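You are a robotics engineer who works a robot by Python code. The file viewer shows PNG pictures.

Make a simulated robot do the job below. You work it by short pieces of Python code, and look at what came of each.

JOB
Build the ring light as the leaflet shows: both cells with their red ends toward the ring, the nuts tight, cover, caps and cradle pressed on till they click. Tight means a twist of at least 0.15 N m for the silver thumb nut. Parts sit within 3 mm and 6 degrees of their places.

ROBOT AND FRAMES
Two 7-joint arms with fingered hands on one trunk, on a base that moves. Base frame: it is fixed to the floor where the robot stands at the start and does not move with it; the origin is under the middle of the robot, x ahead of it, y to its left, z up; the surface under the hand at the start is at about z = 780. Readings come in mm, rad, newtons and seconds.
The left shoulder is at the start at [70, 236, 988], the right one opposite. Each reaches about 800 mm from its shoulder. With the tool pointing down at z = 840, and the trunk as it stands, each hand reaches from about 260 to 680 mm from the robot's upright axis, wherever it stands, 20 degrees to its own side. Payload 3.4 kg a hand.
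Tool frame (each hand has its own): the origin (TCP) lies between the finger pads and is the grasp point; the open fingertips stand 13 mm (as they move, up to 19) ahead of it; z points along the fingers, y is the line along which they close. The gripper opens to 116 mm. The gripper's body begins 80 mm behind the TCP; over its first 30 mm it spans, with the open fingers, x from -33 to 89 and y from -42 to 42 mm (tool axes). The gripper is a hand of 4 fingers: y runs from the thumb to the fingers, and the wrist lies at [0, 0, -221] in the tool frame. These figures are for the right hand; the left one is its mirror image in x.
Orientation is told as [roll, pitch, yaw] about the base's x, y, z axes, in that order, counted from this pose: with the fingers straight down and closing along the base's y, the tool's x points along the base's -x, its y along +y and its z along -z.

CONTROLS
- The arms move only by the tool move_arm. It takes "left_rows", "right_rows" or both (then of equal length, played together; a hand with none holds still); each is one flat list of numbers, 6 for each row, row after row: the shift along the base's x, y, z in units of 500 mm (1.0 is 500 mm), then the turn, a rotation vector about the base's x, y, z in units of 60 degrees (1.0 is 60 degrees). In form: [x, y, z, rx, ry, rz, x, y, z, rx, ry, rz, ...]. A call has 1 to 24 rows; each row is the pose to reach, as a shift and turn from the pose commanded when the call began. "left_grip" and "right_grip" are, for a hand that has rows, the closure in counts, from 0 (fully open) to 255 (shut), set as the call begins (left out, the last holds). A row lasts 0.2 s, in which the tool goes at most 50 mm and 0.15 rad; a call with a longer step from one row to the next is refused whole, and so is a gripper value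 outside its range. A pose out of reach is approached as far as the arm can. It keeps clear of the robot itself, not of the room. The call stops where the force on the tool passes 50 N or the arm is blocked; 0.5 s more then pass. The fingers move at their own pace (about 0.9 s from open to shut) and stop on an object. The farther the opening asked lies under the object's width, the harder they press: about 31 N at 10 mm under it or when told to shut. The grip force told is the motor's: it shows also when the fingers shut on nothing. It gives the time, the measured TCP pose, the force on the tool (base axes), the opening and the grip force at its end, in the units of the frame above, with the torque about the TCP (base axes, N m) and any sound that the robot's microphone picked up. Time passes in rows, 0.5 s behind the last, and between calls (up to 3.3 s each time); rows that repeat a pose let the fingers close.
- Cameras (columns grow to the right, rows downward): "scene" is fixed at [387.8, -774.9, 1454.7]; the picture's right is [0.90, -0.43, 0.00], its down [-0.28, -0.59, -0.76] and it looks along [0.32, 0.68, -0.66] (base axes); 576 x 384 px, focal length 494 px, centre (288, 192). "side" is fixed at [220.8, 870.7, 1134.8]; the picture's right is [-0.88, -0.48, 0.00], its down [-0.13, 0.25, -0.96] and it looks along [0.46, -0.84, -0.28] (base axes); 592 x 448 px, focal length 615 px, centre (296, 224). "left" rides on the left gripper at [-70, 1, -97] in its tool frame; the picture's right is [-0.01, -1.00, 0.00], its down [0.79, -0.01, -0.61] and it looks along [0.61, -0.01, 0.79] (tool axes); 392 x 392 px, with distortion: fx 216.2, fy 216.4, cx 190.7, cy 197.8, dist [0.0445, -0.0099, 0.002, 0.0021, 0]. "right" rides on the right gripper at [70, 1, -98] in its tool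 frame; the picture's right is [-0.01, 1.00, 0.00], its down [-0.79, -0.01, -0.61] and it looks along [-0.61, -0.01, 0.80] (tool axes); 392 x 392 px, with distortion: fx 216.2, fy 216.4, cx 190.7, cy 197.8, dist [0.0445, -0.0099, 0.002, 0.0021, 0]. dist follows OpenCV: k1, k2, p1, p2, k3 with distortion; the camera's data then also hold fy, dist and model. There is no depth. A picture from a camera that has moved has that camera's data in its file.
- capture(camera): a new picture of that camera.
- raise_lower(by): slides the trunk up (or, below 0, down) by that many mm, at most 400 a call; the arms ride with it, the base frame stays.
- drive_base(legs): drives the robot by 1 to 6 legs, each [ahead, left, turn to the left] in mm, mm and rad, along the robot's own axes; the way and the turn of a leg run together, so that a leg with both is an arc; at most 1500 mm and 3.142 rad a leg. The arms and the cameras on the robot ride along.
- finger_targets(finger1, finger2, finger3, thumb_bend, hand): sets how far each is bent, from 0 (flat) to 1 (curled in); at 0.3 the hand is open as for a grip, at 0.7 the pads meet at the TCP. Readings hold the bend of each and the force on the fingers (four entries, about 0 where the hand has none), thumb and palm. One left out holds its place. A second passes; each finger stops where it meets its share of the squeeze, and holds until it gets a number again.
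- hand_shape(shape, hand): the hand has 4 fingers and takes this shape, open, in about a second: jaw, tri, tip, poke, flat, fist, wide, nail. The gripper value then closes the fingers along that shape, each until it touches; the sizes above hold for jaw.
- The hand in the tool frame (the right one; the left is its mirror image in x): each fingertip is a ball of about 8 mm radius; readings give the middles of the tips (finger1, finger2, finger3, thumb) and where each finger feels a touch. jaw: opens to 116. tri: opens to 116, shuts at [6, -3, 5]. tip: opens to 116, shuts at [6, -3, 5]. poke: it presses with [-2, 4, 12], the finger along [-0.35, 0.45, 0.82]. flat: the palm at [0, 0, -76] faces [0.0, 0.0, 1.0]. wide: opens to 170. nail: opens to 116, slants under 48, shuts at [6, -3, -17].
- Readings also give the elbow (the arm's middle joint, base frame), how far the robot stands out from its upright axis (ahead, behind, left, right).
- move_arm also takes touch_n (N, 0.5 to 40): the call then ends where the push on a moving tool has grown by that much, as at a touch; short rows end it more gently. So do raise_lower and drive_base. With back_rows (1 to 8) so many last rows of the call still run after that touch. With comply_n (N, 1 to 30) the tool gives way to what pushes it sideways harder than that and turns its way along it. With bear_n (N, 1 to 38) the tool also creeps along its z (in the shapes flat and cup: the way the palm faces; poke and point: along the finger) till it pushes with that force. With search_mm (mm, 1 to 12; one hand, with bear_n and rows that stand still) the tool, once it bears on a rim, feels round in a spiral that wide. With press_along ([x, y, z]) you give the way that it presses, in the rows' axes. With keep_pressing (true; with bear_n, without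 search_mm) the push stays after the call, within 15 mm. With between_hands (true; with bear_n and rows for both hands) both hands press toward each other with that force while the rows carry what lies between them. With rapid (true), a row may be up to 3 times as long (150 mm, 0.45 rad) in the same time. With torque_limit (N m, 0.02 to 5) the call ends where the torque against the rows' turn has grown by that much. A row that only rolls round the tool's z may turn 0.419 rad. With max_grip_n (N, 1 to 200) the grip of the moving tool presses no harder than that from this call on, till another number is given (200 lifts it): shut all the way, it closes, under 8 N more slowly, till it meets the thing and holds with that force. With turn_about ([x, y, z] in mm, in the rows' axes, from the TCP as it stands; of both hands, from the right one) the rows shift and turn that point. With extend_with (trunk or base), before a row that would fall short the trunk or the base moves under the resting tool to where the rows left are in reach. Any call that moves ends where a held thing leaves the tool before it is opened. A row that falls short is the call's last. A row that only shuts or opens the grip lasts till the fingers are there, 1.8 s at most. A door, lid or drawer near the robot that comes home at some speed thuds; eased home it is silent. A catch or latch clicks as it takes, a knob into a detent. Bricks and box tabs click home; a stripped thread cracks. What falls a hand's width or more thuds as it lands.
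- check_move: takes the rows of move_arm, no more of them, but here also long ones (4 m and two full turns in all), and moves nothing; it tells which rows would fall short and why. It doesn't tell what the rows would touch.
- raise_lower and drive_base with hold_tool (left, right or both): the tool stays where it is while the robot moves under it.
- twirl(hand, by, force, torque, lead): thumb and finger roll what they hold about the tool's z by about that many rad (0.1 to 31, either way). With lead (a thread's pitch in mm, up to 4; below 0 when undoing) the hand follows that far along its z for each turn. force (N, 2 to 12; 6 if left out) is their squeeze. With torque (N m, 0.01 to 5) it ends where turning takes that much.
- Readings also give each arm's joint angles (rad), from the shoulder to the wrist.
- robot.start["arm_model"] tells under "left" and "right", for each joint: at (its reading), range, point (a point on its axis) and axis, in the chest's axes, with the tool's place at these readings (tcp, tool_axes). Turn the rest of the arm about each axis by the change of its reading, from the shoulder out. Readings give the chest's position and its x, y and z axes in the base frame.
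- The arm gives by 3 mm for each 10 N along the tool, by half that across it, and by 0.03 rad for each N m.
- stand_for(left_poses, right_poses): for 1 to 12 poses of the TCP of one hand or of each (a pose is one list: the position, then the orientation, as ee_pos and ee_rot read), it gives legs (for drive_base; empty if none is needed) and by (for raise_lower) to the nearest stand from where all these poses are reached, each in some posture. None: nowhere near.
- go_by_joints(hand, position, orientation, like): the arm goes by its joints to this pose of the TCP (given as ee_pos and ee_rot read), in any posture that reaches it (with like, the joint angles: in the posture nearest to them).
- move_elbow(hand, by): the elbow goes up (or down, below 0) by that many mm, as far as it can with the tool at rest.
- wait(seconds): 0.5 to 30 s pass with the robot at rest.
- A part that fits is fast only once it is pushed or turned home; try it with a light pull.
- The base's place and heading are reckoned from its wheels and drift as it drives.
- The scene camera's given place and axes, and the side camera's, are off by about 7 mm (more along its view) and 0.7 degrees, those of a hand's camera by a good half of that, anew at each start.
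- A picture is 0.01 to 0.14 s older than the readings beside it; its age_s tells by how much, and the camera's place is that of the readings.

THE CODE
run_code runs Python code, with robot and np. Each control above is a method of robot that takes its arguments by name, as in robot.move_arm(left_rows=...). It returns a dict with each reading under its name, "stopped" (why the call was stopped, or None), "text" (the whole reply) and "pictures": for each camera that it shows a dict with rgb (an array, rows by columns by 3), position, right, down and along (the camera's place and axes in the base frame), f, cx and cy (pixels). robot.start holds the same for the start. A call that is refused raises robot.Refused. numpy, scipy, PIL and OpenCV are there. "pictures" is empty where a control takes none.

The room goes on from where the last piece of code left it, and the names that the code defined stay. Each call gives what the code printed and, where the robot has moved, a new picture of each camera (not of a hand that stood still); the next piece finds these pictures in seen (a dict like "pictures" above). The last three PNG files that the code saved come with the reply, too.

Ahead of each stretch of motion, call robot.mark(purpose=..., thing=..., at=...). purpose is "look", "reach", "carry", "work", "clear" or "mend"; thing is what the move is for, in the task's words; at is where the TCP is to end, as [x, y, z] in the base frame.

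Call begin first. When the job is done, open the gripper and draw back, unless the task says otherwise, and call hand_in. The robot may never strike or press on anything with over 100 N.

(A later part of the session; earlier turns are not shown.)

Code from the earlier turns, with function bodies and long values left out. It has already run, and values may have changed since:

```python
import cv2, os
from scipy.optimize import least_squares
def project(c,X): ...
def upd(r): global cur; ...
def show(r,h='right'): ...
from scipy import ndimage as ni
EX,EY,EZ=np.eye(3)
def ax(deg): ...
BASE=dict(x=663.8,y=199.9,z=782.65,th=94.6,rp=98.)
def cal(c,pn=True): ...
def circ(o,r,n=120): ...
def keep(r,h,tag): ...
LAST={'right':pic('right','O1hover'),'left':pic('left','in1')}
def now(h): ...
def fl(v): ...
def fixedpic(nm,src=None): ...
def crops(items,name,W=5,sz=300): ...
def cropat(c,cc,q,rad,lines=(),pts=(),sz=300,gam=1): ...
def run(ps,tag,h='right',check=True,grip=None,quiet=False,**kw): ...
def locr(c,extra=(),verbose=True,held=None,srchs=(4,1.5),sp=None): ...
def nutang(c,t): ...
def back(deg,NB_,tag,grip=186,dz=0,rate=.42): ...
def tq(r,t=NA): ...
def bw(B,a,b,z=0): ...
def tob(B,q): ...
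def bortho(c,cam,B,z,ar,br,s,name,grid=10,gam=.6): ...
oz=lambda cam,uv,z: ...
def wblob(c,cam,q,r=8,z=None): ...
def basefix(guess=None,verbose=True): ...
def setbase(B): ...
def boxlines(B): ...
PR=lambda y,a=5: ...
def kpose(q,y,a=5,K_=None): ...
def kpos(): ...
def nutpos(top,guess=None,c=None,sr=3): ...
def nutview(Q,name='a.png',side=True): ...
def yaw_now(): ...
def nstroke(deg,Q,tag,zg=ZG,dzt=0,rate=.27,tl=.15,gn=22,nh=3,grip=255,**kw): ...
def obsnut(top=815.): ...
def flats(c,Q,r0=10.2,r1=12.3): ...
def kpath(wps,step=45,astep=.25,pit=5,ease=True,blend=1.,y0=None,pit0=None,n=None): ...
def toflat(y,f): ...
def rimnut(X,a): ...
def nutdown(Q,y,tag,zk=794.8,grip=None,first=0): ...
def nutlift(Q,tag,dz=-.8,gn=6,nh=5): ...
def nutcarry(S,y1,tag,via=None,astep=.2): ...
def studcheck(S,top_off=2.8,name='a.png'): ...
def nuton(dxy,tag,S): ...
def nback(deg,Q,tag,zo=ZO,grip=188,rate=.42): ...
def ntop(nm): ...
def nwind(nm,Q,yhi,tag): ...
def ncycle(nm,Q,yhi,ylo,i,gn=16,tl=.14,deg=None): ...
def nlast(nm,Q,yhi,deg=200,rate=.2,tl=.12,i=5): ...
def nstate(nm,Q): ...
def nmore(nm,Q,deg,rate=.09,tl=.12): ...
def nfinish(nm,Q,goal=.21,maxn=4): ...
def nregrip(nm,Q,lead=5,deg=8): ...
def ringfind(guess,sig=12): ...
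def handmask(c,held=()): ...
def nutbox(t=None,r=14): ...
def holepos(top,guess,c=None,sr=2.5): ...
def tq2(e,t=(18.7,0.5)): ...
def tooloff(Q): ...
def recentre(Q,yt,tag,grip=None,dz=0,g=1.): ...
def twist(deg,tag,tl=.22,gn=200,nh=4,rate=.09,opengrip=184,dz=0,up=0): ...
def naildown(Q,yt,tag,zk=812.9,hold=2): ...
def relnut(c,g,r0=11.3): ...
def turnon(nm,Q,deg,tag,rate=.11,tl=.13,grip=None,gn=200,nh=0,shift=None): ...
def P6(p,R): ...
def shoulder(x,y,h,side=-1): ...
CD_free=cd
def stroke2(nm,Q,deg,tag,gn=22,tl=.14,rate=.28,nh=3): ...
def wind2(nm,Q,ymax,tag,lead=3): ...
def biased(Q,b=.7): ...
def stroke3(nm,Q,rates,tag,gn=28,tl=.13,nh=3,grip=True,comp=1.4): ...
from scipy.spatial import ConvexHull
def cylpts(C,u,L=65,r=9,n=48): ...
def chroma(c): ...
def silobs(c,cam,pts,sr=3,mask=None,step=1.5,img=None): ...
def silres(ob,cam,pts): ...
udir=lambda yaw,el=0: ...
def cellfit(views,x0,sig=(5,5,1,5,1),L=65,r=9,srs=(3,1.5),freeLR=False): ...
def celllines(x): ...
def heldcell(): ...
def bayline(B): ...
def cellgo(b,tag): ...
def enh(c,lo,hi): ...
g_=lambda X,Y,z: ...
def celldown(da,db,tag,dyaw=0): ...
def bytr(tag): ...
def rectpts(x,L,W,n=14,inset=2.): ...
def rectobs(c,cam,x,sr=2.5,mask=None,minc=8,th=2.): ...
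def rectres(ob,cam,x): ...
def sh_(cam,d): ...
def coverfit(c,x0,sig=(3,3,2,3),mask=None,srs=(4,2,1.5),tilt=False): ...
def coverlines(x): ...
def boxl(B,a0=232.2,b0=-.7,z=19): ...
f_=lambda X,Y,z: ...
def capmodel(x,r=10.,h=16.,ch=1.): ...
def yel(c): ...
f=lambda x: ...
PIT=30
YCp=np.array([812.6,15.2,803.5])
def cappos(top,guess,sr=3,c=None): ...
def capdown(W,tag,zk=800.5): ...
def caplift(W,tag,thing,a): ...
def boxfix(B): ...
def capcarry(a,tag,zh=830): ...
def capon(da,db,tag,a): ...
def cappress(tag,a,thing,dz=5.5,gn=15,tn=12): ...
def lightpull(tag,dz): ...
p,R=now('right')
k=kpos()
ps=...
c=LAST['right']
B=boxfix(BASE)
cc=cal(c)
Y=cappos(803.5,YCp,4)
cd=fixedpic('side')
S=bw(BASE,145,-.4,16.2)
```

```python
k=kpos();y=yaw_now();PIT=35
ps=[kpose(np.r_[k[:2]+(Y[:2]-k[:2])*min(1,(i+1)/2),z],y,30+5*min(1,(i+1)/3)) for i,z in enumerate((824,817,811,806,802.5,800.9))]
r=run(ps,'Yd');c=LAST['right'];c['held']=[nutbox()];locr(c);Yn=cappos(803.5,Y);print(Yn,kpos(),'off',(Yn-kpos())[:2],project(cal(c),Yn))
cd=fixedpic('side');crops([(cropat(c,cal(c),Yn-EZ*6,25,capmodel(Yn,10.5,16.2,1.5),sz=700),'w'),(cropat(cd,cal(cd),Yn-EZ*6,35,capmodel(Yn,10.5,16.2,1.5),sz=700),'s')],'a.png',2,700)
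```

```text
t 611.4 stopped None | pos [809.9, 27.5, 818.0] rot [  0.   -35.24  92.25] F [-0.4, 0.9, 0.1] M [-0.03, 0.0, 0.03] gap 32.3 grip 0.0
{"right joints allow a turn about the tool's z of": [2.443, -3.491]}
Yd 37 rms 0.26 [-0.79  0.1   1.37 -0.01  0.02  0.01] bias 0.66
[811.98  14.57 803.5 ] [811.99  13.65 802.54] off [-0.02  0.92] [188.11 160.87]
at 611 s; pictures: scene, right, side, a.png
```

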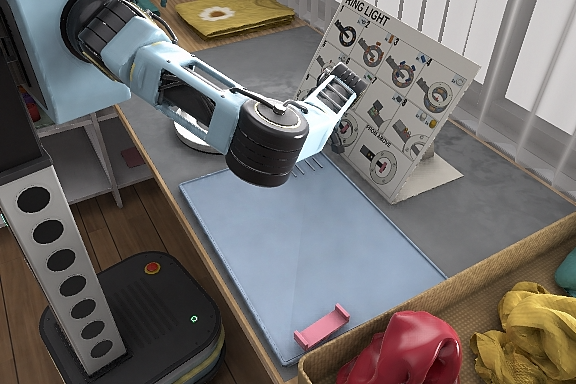

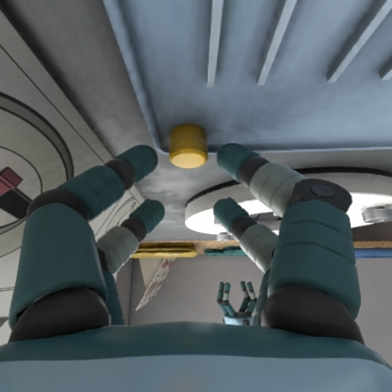

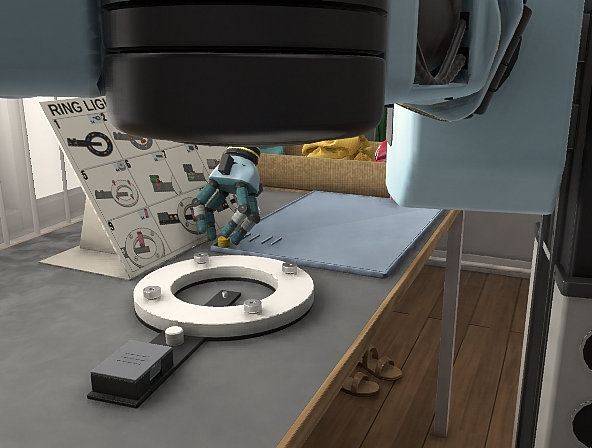

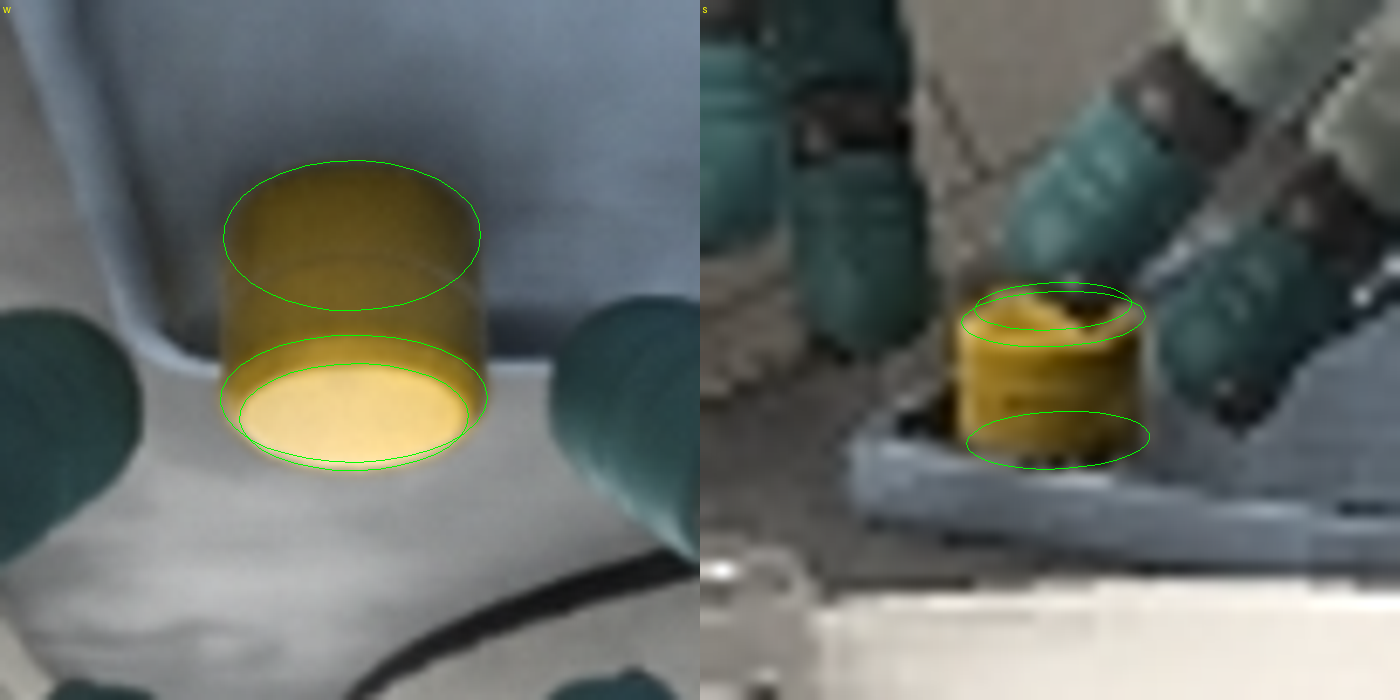

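```python
p,R=now('right');d=np.array([0,.5,-1.7])
ps=[(p+d,R)]*5+[(p+d+EZ*u,R) for u in(4,12,24)]
r=run(ps[:1],'Yd2',quiet=True);c=LAST['right'];print(project(cal(c),cappos(803.5,Yn)),r['right_contact_force'])
p,R=now('right');ps=[(p,R)]*3+[(p+EZ*u,R) for u in(4,12,24)]
robot.mark(purpose='carry',thing='yellow cap',at=fl(kpose(bw(BASE,177.3,0,13),BASE['th'],PIT)[0]))
r=run(ps,'Yl',grip=255,max_grip_n=7);c=LAST['right'];print(r['right_finger forces'],r['right_fingertips'])
k=kpos();Wh=cappos(k[2]+3.,k);print('off',(Wh-k)[:2],project(cal(c),Wh))
cd=fixedpic('side');crops([(cropat(c,cal(c),Wh-EZ*6,25,capmodel(Wh,10.5,16.2,1.5),sz=700),'w'),(cropat(cd,cal(cd),Wh-EZ*6,35,capmodel(Wh,10.5,16.2,1.5),sz=700),'s')],'a.png',2,700)
```

```text
[187.95 165.78] [0.0, 0.2, 0.2]
t 614.3 stopped None | pos [811.1, 28.6, 837.9] rot [  0.   -34.95  92.25] F [-0.5, 0.9, 0.2] M [0.02, 0.0, 0.0] gap 13.0 grip 7.6
{'right_touch': [[18.3, 9.1, 3.8], None, None, [18.8, -11.8, 3.3]], "right joints allow a turn about the tool's z of": [2.443, -3.491]}
[5.8, 0.0, 0.0, 0.0, 5.8, 0.0] [[18.6, 14.7, 4.0], [-18.4, 5.0, 4.2], [-19.3, -7.2, 4.2], [18.0, -17.6, 4.2]]
off [2.62 0.  ] [183.22 163.51]
at 614 s; pictures: scene, right, side, a.png
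```

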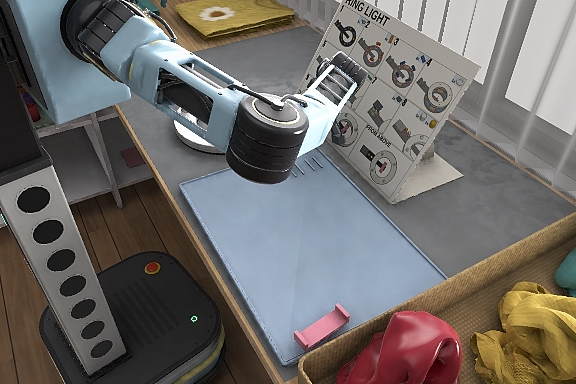

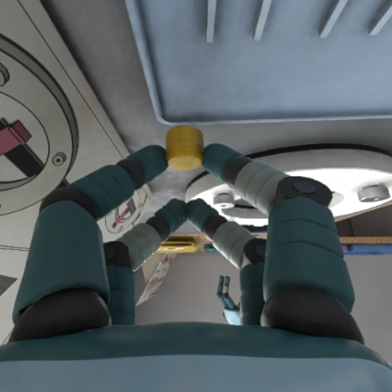

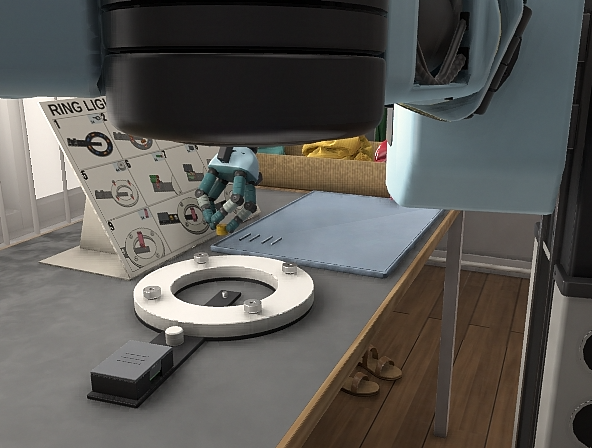

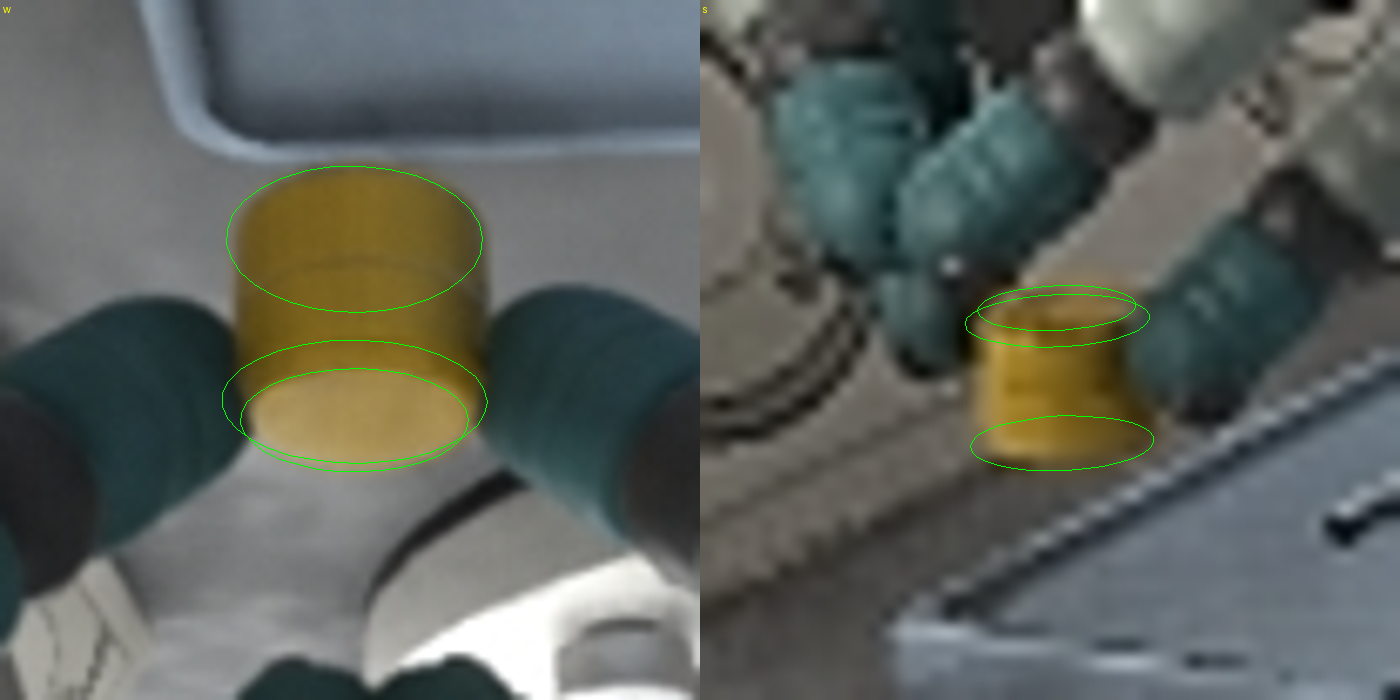

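```python
k=kpos();S=bw(BASE,177.3,-.4,0);y0=yaw_now();e1,e2=ax(BASE['th']);St=S+e2*2.
ps=kpath([(np.r_[k[:2]+[-14,25],848],y0+1),(np.r_[St[:2]+[14,-35],850],BASE['th']),(np.r_[St[:2],829],BASE['th'])],step=40,astep=.13,pit=PIT,blend=.7);print(len(ps))
r=run(ps,'Yc');c=LAST['right'];c['held']=[nutbox(r=16)];locr(c);cc=cal(c);print(r['right_finger forces'])
def capfit(views,g,sig=(3,3,1.)):
    x=np.array(g,float);f=lambda x:np.vstack(capmodel(x,10.15,16.2,1.3))
    for sr in(3,1.5):
        obs=[silobs(v,cal(v),f(x),sr,handmask(v) if v['hand']=='right' else None,img=yel(v),step=1.) for v in views]
        x=least_squares(lambda x:np.concatenate([silres(o,cal(v),f(x))/.6 for o,v in zip(obs,views) if len(o)]+[(x-g)/sig]),x,loss='soft_l1').x
    print([len(o) for o in obs]);return x
k=kpos();cd=fixedpic('side');Wh=capfit([c],k+EZ*3-e2*2);Wh2=capfit([c,cd],Wh);print('K',tob(BASE,k),'cap',tob(BASE,Wh),tob(BASE,Wh2))
pm=[circ(S,3.25,16),circ(S+EZ*6.5,3.25,16),circ(S+EZ*7.5,2.25,16)];SW=bw(BASE,145,-.4,16.2)
crops([(cropat(c,cc,S+EZ*16,34,capmodel(Wh2,10.5,16.2,1.5)+pm+capmodel(SW,10.5,16.2,1.5),sz=900,gam=.7),'w'),(cropat(cd,cal(cd),S+EZ*22,40,capmodel(Wh2,10.5,16.2,1.5)+pm,sz=900),'s')],'a.png',2,900)
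```

```text
11
t 617.8 stopped None | pos [652.1, 382.1, 845.8] rot [  0.17 -34.95  99.52] F [0.8, 0.5, 0.8] M [0.01, 0.01, -0.01] gap 12.7 grip 7.2
{'right_touch': [[18.2, 8.9, 4.3], None, None, [19.4, -12.4, 4.2]], "right joints allow a turn about the tool's z of": [1.92, -4.887]}
few edges 1
[6.2, 0.0, 0.1, 0.1, 6.2, 0.1]
[89]
[91, 16]
K [175.87   1.9   46.41] cap [170.93  -0.59  51.24] [171.72  -0.68  50.73]
at 618 s; pictures: scene, right, side, a.png
```

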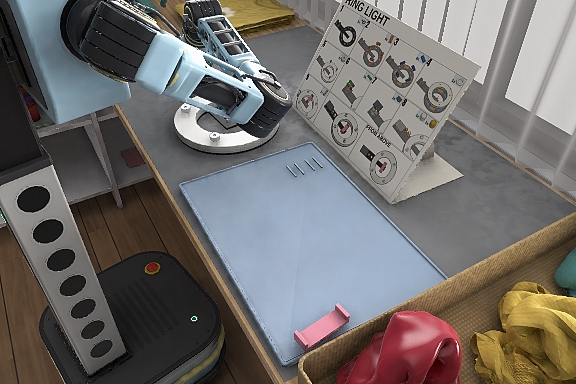

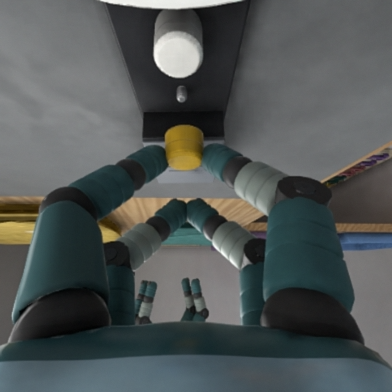

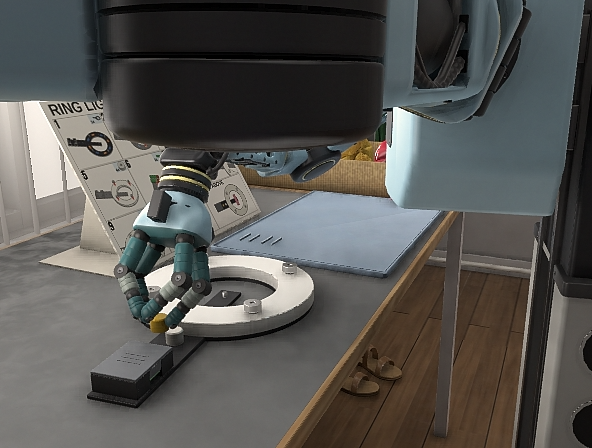

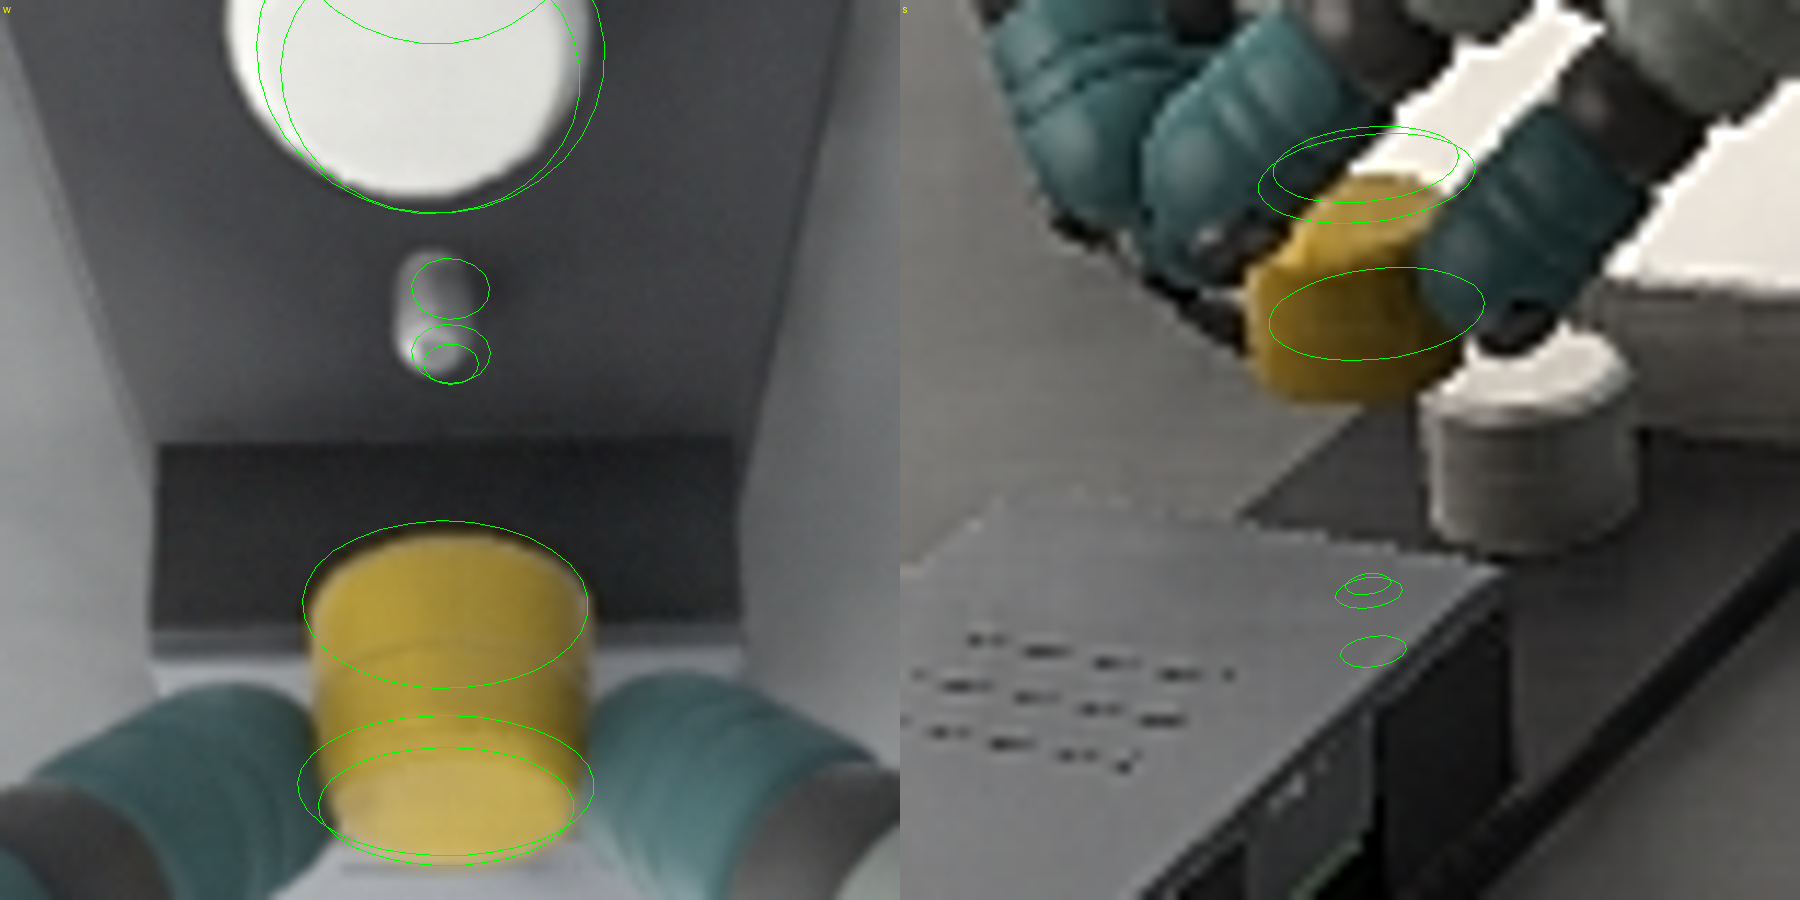

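```python
def cropmap(cc,q,rad,sz):
    uv=project(cc,np.array(q));d=np.linalg.norm(q-cc['position']);hw=max(6,int(round(rad*cc['f']/d*1.15)));u,v=np.round(uv).astype(int);s=sz/(2*hw)
    return lambda px:(np.asarray(px)-[u-hw,v-hw]+.5)*s
c=LAST['right'];c['pn']=np.zeros(6);cc=cal(c);cam=cal(cd);mh=cropmap(cc,S+EZ*16,34,900);ms=cropmap(cam,S+EZ*22,40,900);k=kpos()
def ext(m,cm,L):
    u=m(project(cm,np.vstack(L)));return u[:,0].min(),u[:,0].max(),u[:,1].min(),u[:,1].max()
def resY(x):
    ch=sh_(cc,x[3:6]);cp=capmodel(x[:3],10.4,16.,1.5);r=[]
    l,rr,t,b=ext(mh,ch,cp);r+=[((l+rr)/2-452.5)/3,(t-535)/3,(b-866)/3]
    l,rr,t,b=ext(mh,ch,pm);r+=[((l+rr)/2-433)/3,(t-250)/4,(b-376)/4]
    l,rr,t,b=ext(mh,ch,capmodel(SW,10.4,16.,1.5));r+=[((l+rr)/2-409)/4,(b-197)/4]
    l,rr,t,b=ext(ms,cam,cp);r+=[(l-346)/4,(b-404)/4,(t-173)/5]
    r+=list(x[3:6]/1.2);r+=[((x[:3]-k-x[3:6])@e1)/1.2,((x[:3]-k-x[3:6])[2]-3.)/1.2];return np.array(r)
s=least_squares(resY,np.r_[k+EZ*3-e2*2,0,0,0]);print(tob(BASE,s.x[:3]),s.x[3:],np.round(resY(s.x),1));Wh=s.x[:3];c['pn']=np.r_[s.x[3:],0,0,0];cc=cal(c);print('K',tob(BASE,kpos()))
crops([(cropat(c,cc,S+EZ*16,34,capmodel(Wh,10.4,16.,1.5)+pm+capmodel(SW,10.4,16.,1.5),sz=900,gam=.7),'w'),(cropat(cd,cal(cd),S+EZ*22,40,capmodel(Wh,10.4,16.,1.5)+capmodel(SW,10.4,16.,1.5),sz=900),'s')],'a.png',2,900)
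```

```text
[177.05   0.88  48.5 ] [-1.45  1.14 -0.31] [-0.1  0.7 -0.7  0.7 -0.4 -0.1 -0.3  0.5  0.2  0.2 -0.5 -1.2  0.9 -0.3 -0.2 -0.5]
K [177.23   3.15  46.1 ]
at 618 s; pictures: a.png
```

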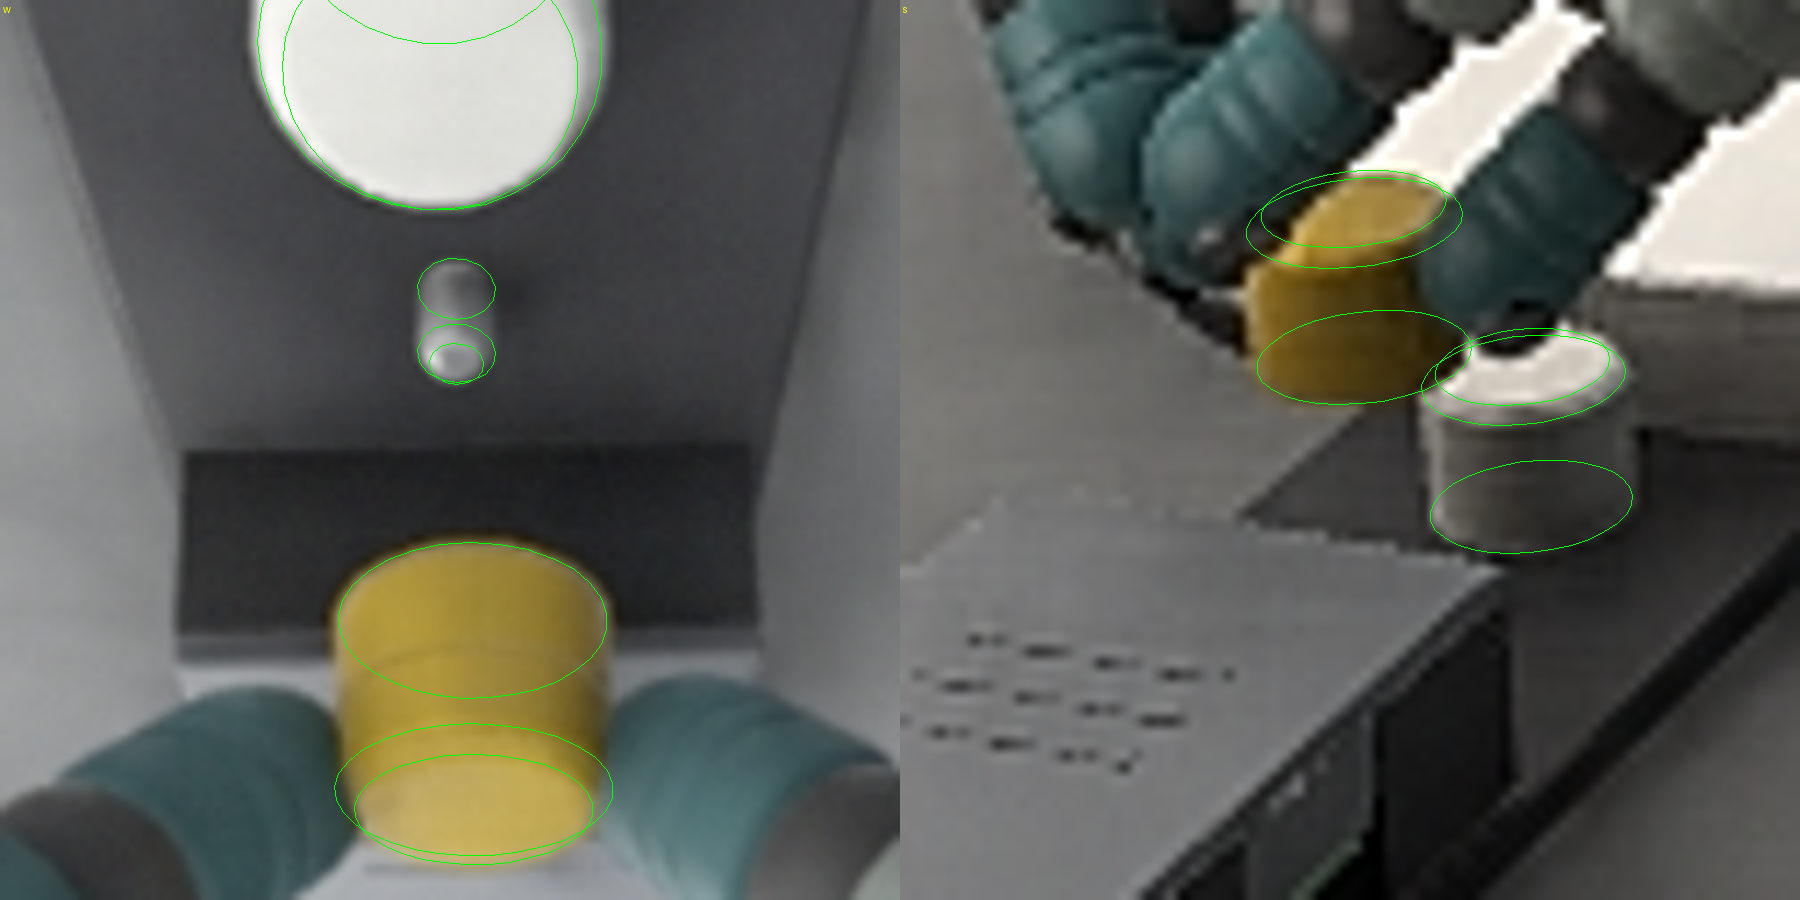

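```python
p,R=now('right');k=kpos();d=e1*.25+e2*-1.3
ps=[(p+d+EZ*(z-k[2]),R) for z in(826,821,816,812,809,807,805,803,801,799,797,795,793,791.5)]
r=run(ps,'Ye',touch_n=10,grip=255,max_grip_n=12);c=LAST['right'];cc=cal(c);print(r['right_finger forces'],r['right_fingertips'],'K',tob(BASE,kpos()));SY=bw(BASE,177.3,-.4,16.)
cd=fixedpic('side');crops([(cropat(c,cc,SY-EZ*8,28,capmodel(SY,10.4,16.,1.5),sz=800,gam=.7),'w'),(cropat(cd,cal(cd),SY-EZ*0,32,capmodel(SY,10.4,16.,1.5),sz=800),'s')],'a.png',2,800)
```

```text
t 621.2 stopped stopped in row 14 (right hand): the force on the tool changed by as much as was asked; the commanded pose now lies on the row's line, as far along as the tool got | pos [652.5, 383.1, 812.6] rot [  0.17 -34.95  99.52] F [-1.4, 1.2, 2.1] M [0.01, 0.0, 0.03] gap 12.3 grip 12.1
{'right_touch': [[18.0, 9.7, 4.0], None, None, [18.4, -11.9, 4.6]], "right joints allow a turn about the tool's z of": [1.92, -6.283], 'heard': 'snap', 'stopped in row 14 (right hand)': "the force on the tool changed by as much as was asked; the commanded pose now lies on the row's line, as far along as the tool got"}
[12.3, 0.0, 0.0, 0.0, 11.3, 0.1] [[19.2, 14.2, 3.3], [-19.3, 4.1, 3.4], [-19.1, -5.6, 3.6], [18.0, -17.6, 4.2]] K [176.27   1.78  11.89]
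at 621 s; pictures: scene, right, side, a.png
```

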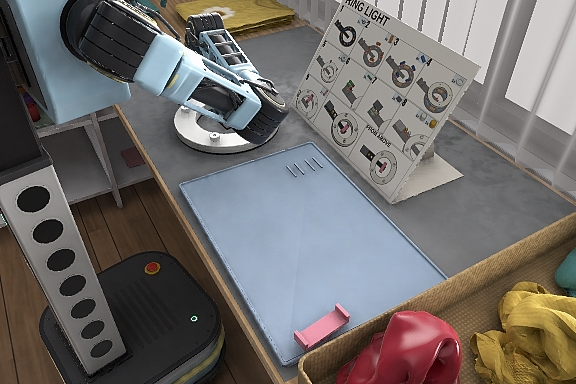

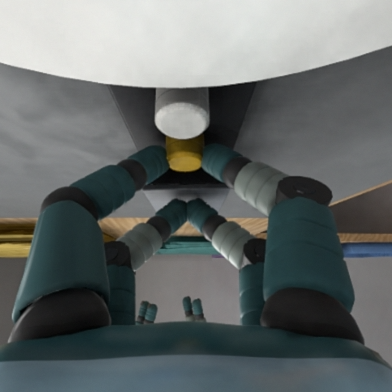

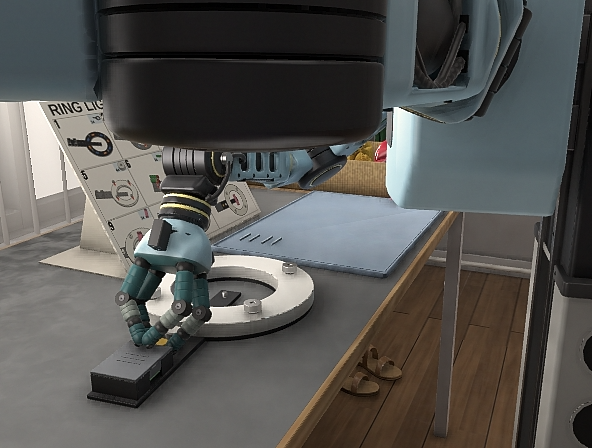

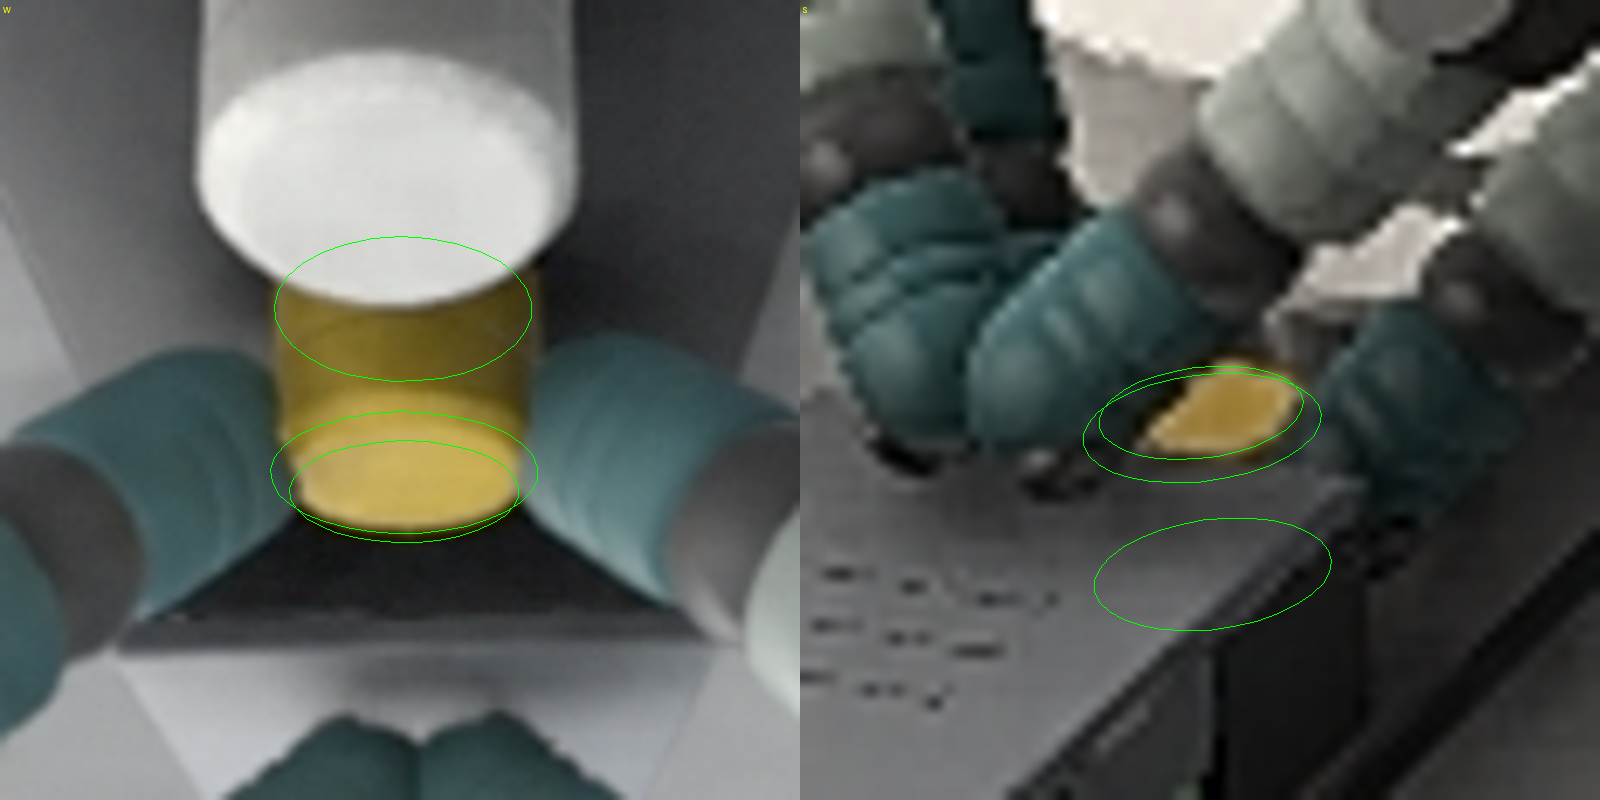

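```python
robot.mark(purpose='work',thing='yellow cap',at=fl(now('right')[0]))
r=lightpull('Yq',2.4)
cd=fixedpic('side');cs=fixedpic('scene');CR=np.array([615,-416,800.])
vs=[bytr('N4b'),bytr('N4d'),bytr('N4l'),bytr('up3'),CD_free,cs]
crops([(cropat(v,cal(v),CR,55,[],sz=600),v['tag']) for v in vs],'a.png',3,600)
cropat(cd,cal(cd),SY,32,capmodel(SY,10.4,16.,1.5),sz=500).save('b.png')
```

```text
t 622.1 stopped None | pos [654.3, 382.1, 813.3] rot [  0.17 -34.95  99.41] F [-1.5, -1.2, -2.8] M [0.03, 0.05, 0.03] gap 11.8 grip 12.1
{'right_mean force': [-2.34, 0.77, -1.57]} [177.33   0.45  13.72]
at 622 s; pictures: scene, side, a.png, b.png
```

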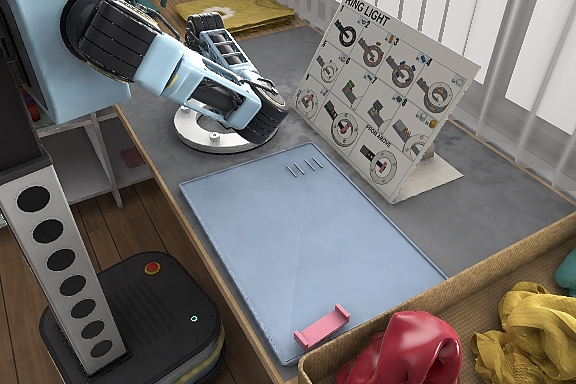

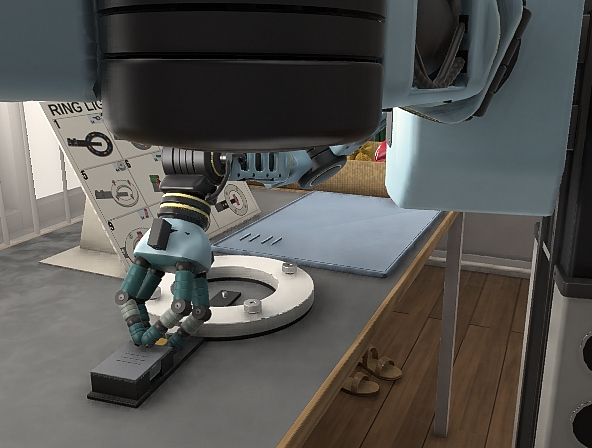

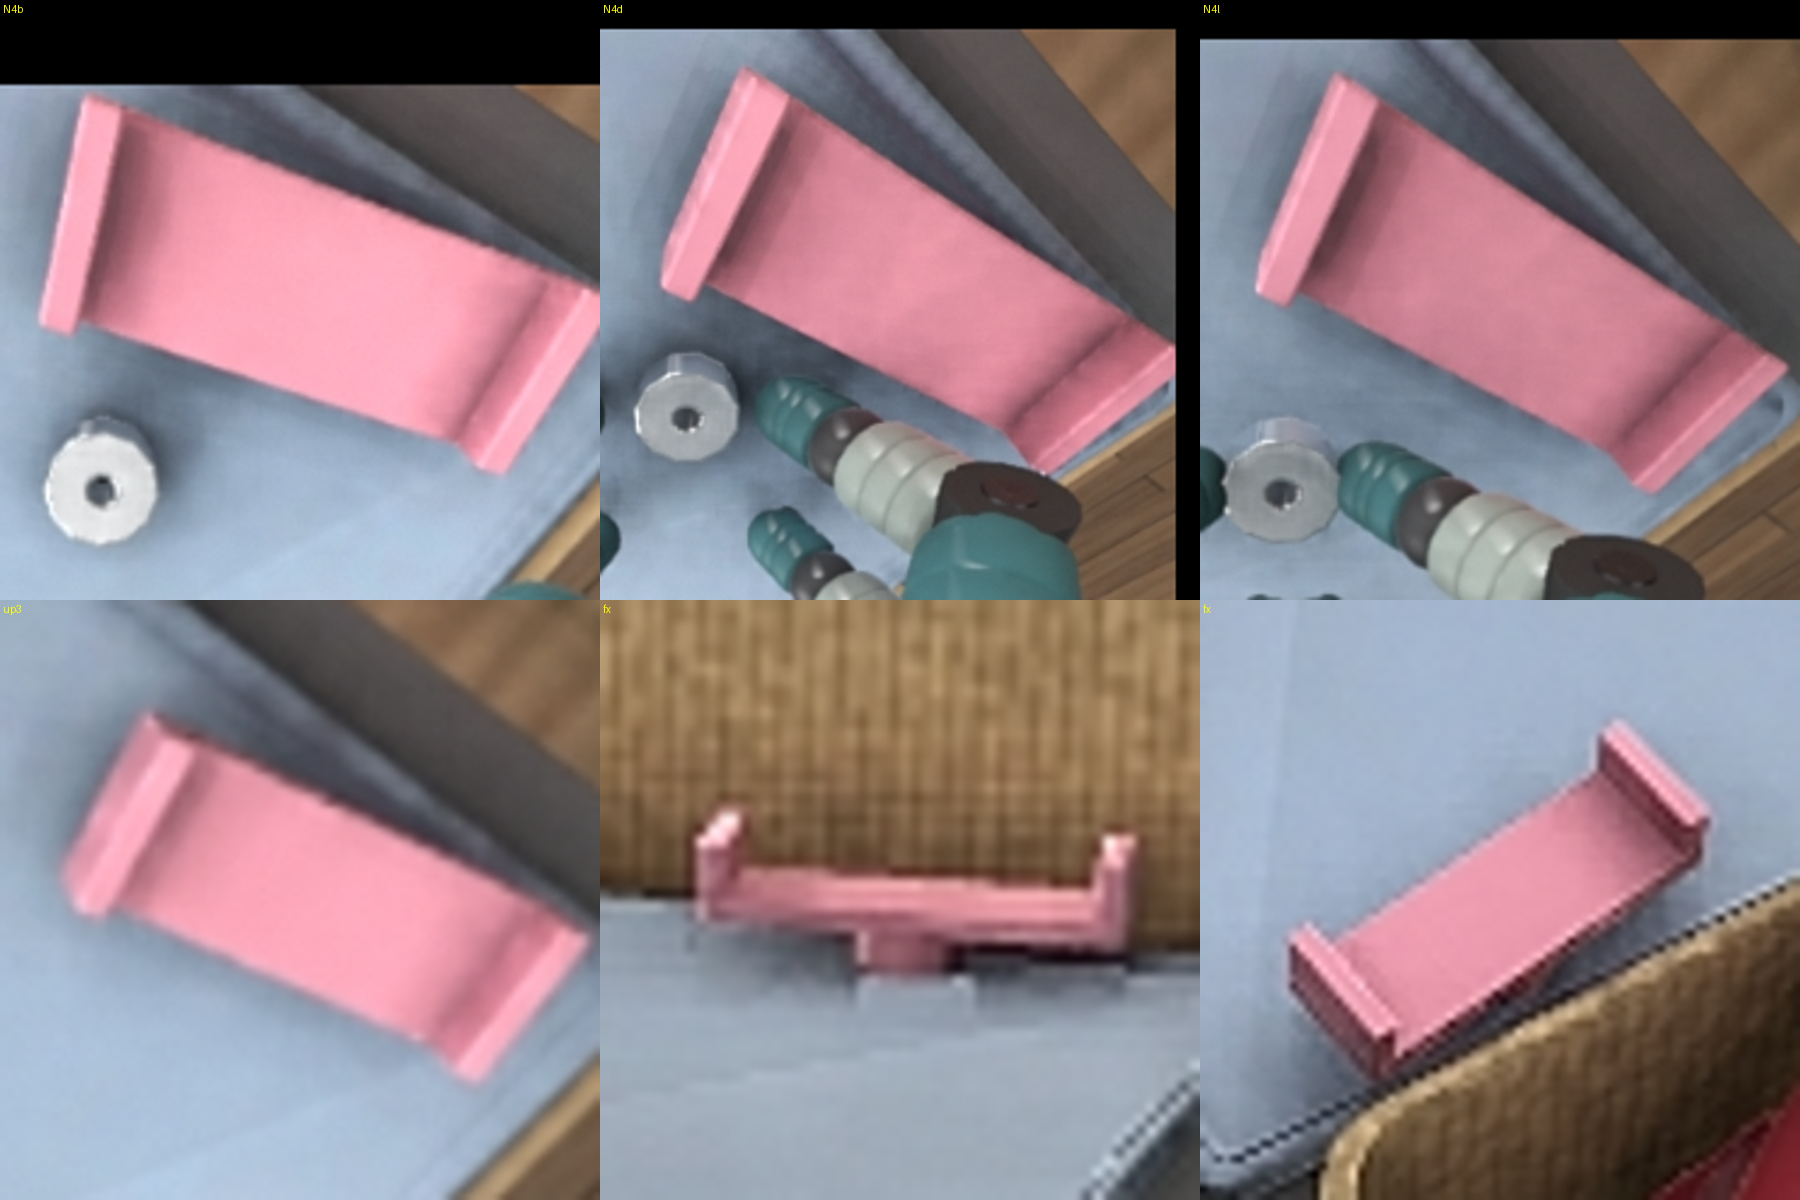

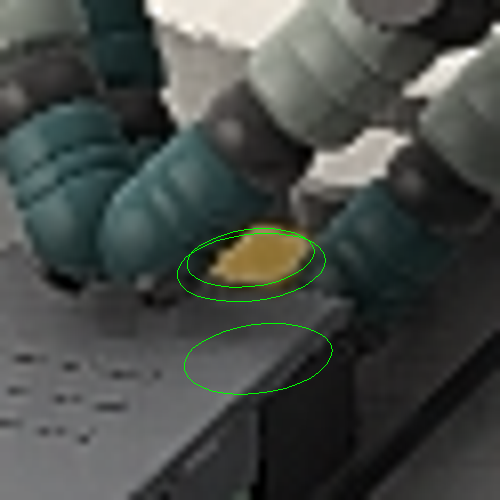

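```python
def pinkness(c):
    g=np.asarray(c['rgb']).astype(np.float32);return np.clip(((g[...,0]-g[...,1])-np.abs(g[...,2]-g[...,1])*.3-8-np.clip(g[...,1]-g[...,2],0,None)*3)/45,0,1)
def cradleparts(x,D):
    L,W,z0,z1,z2,t,rh=D;e1,e2=ax(x[3]);o=np.array(x[:3])
    bx=lambda a0,a1,za,zb:np.array([o+e1*a+e2*b+EZ*z for a in(a0,a1) for b in(-W/2,W/2) for z in(za,zb)])
    return [bx(-L/2,L/2,z0,z1),bx(-L/2,-L/2+t,z0,z2),bx(L/2-t,L/2,z0,z2),np.vstack([circ(o,rh,16),circ(o+EZ*z0,rh,16)])]
def cover_(parts,cm,box,ss=6):
    M=np.zeros(((box[3]-box[1])*ss,(box[2]-box[0])*ss),np.uint8)
    for q in parts:
        u=(project(cm,q)-box[:2]+.5)*ss-.5;h=u[ConvexHull(u).vertices];cv2.fillConvexPoly(M,np.round(h*16).astype(np.int32),255,cv2.LINE_AA,4)
    return ni.gaussian_filter(cv2.resize(M,None,fx=1/ss,fy=1/ss,interpolation=cv2.INTER_AREA).astype(np.float32)/255,1.)
def cview(v,x,D,pad=8):
    cm=cal(v);u=project(cm,np.vstack(cradleparts(x,D)));Hh,Ww=v['rgb'].shape[:2];box=np.array([max(0,int(u[:,0].min())-pad),max(0,int(u[:,1].min())-pad),min(Ww,int(u[:,0].max())+pad),min(Hh,int(u[:,1].max())+pad)])
    a=ni.gaussian_filter(pinkness(v),.7)[box[1]:box[3],box[0]:box[2]];w=np.ones_like(a) if v['hand']!='right' else 1.-handmask(v)[box[1]:box[3],box[0]:box[2]]
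    return cm,box,a,w
def gn_(f,x,h,it=8):
    x=np.array(x,float)
    for _ in range(it):
        r0=f(x);J=np.stack([(f(x+np.eye(len(x))[i]*h[i])-f(x-np.eye(len(x))[i]*h[i]))/(2*h[i]) for i in range(len(x))],1);dx=np.linalg.lstsq(J,-r0,rcond=None)[0];x=x+dx
        if np.abs(dx/h).max()<.1:break
    return x
x0=np.array([615,-416,787.3,11.]);D0=np.array([84,28,8,12,24,5,9.5])
vs=[bytr('N4b'),bytr('N4d'),bytr('N4l'),bytr('up3'),CD_free,cs];VV=[cview(v,x0,D0) for v in vs]
def f(y):
    P_=cradleparts([y[0],y[1],787.3,y[2]],y[3:10]);return np.concatenate([((cover_(P_,sh_(cm,y[10+3*i:13+3*i]),box)-a)*w).ravel()/1. for i,(cm,box,a,w) in enumerate(VV)]+[y[10:]/.9,(y[3:10]-D0)/4])
y=gn_(f,np.r_[615,-416,11,D0,np.zeros(18)],np.full(28,.35));print(y[:10],y[10:].reshape(-1,3));XCR=np.array([y[0],y[1],787.3,y[2]]);DCR=y[3:10]
def cradlelines(x,D):
    out=[]
    for q in cradleparts(x,D)[:3]:out+=[q[[0,2,6,4,0]],q[[1,3,7,5,1]]]
    return out+[circ(np.array(x[:3]),D[6],20)]
crops([(cropat(v,sh_(VV[i][0],y[10+3*i:13+3*i]),CR,55,cradlelines(XCR,DCR),sz=600),v['tag']) for i,v in enumerate(vs)],'a.png',3,600)
```

```text
[ 614.26 -417.09   11.24   85.5    27.52   10.27   14.74   25.86    5.52    8.55] [[-0.83  0.08 -0.9 ]
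 [-0.16  0.76  0.17]
 [ 0.44 -0.61 -0.73]
 [-0.19  0.1   0.1 ]
 [ 0.52  0.06  0.49]
 [ 0.22 -0.39  0.2 ]]
at 622 s; pictures: a.png
```

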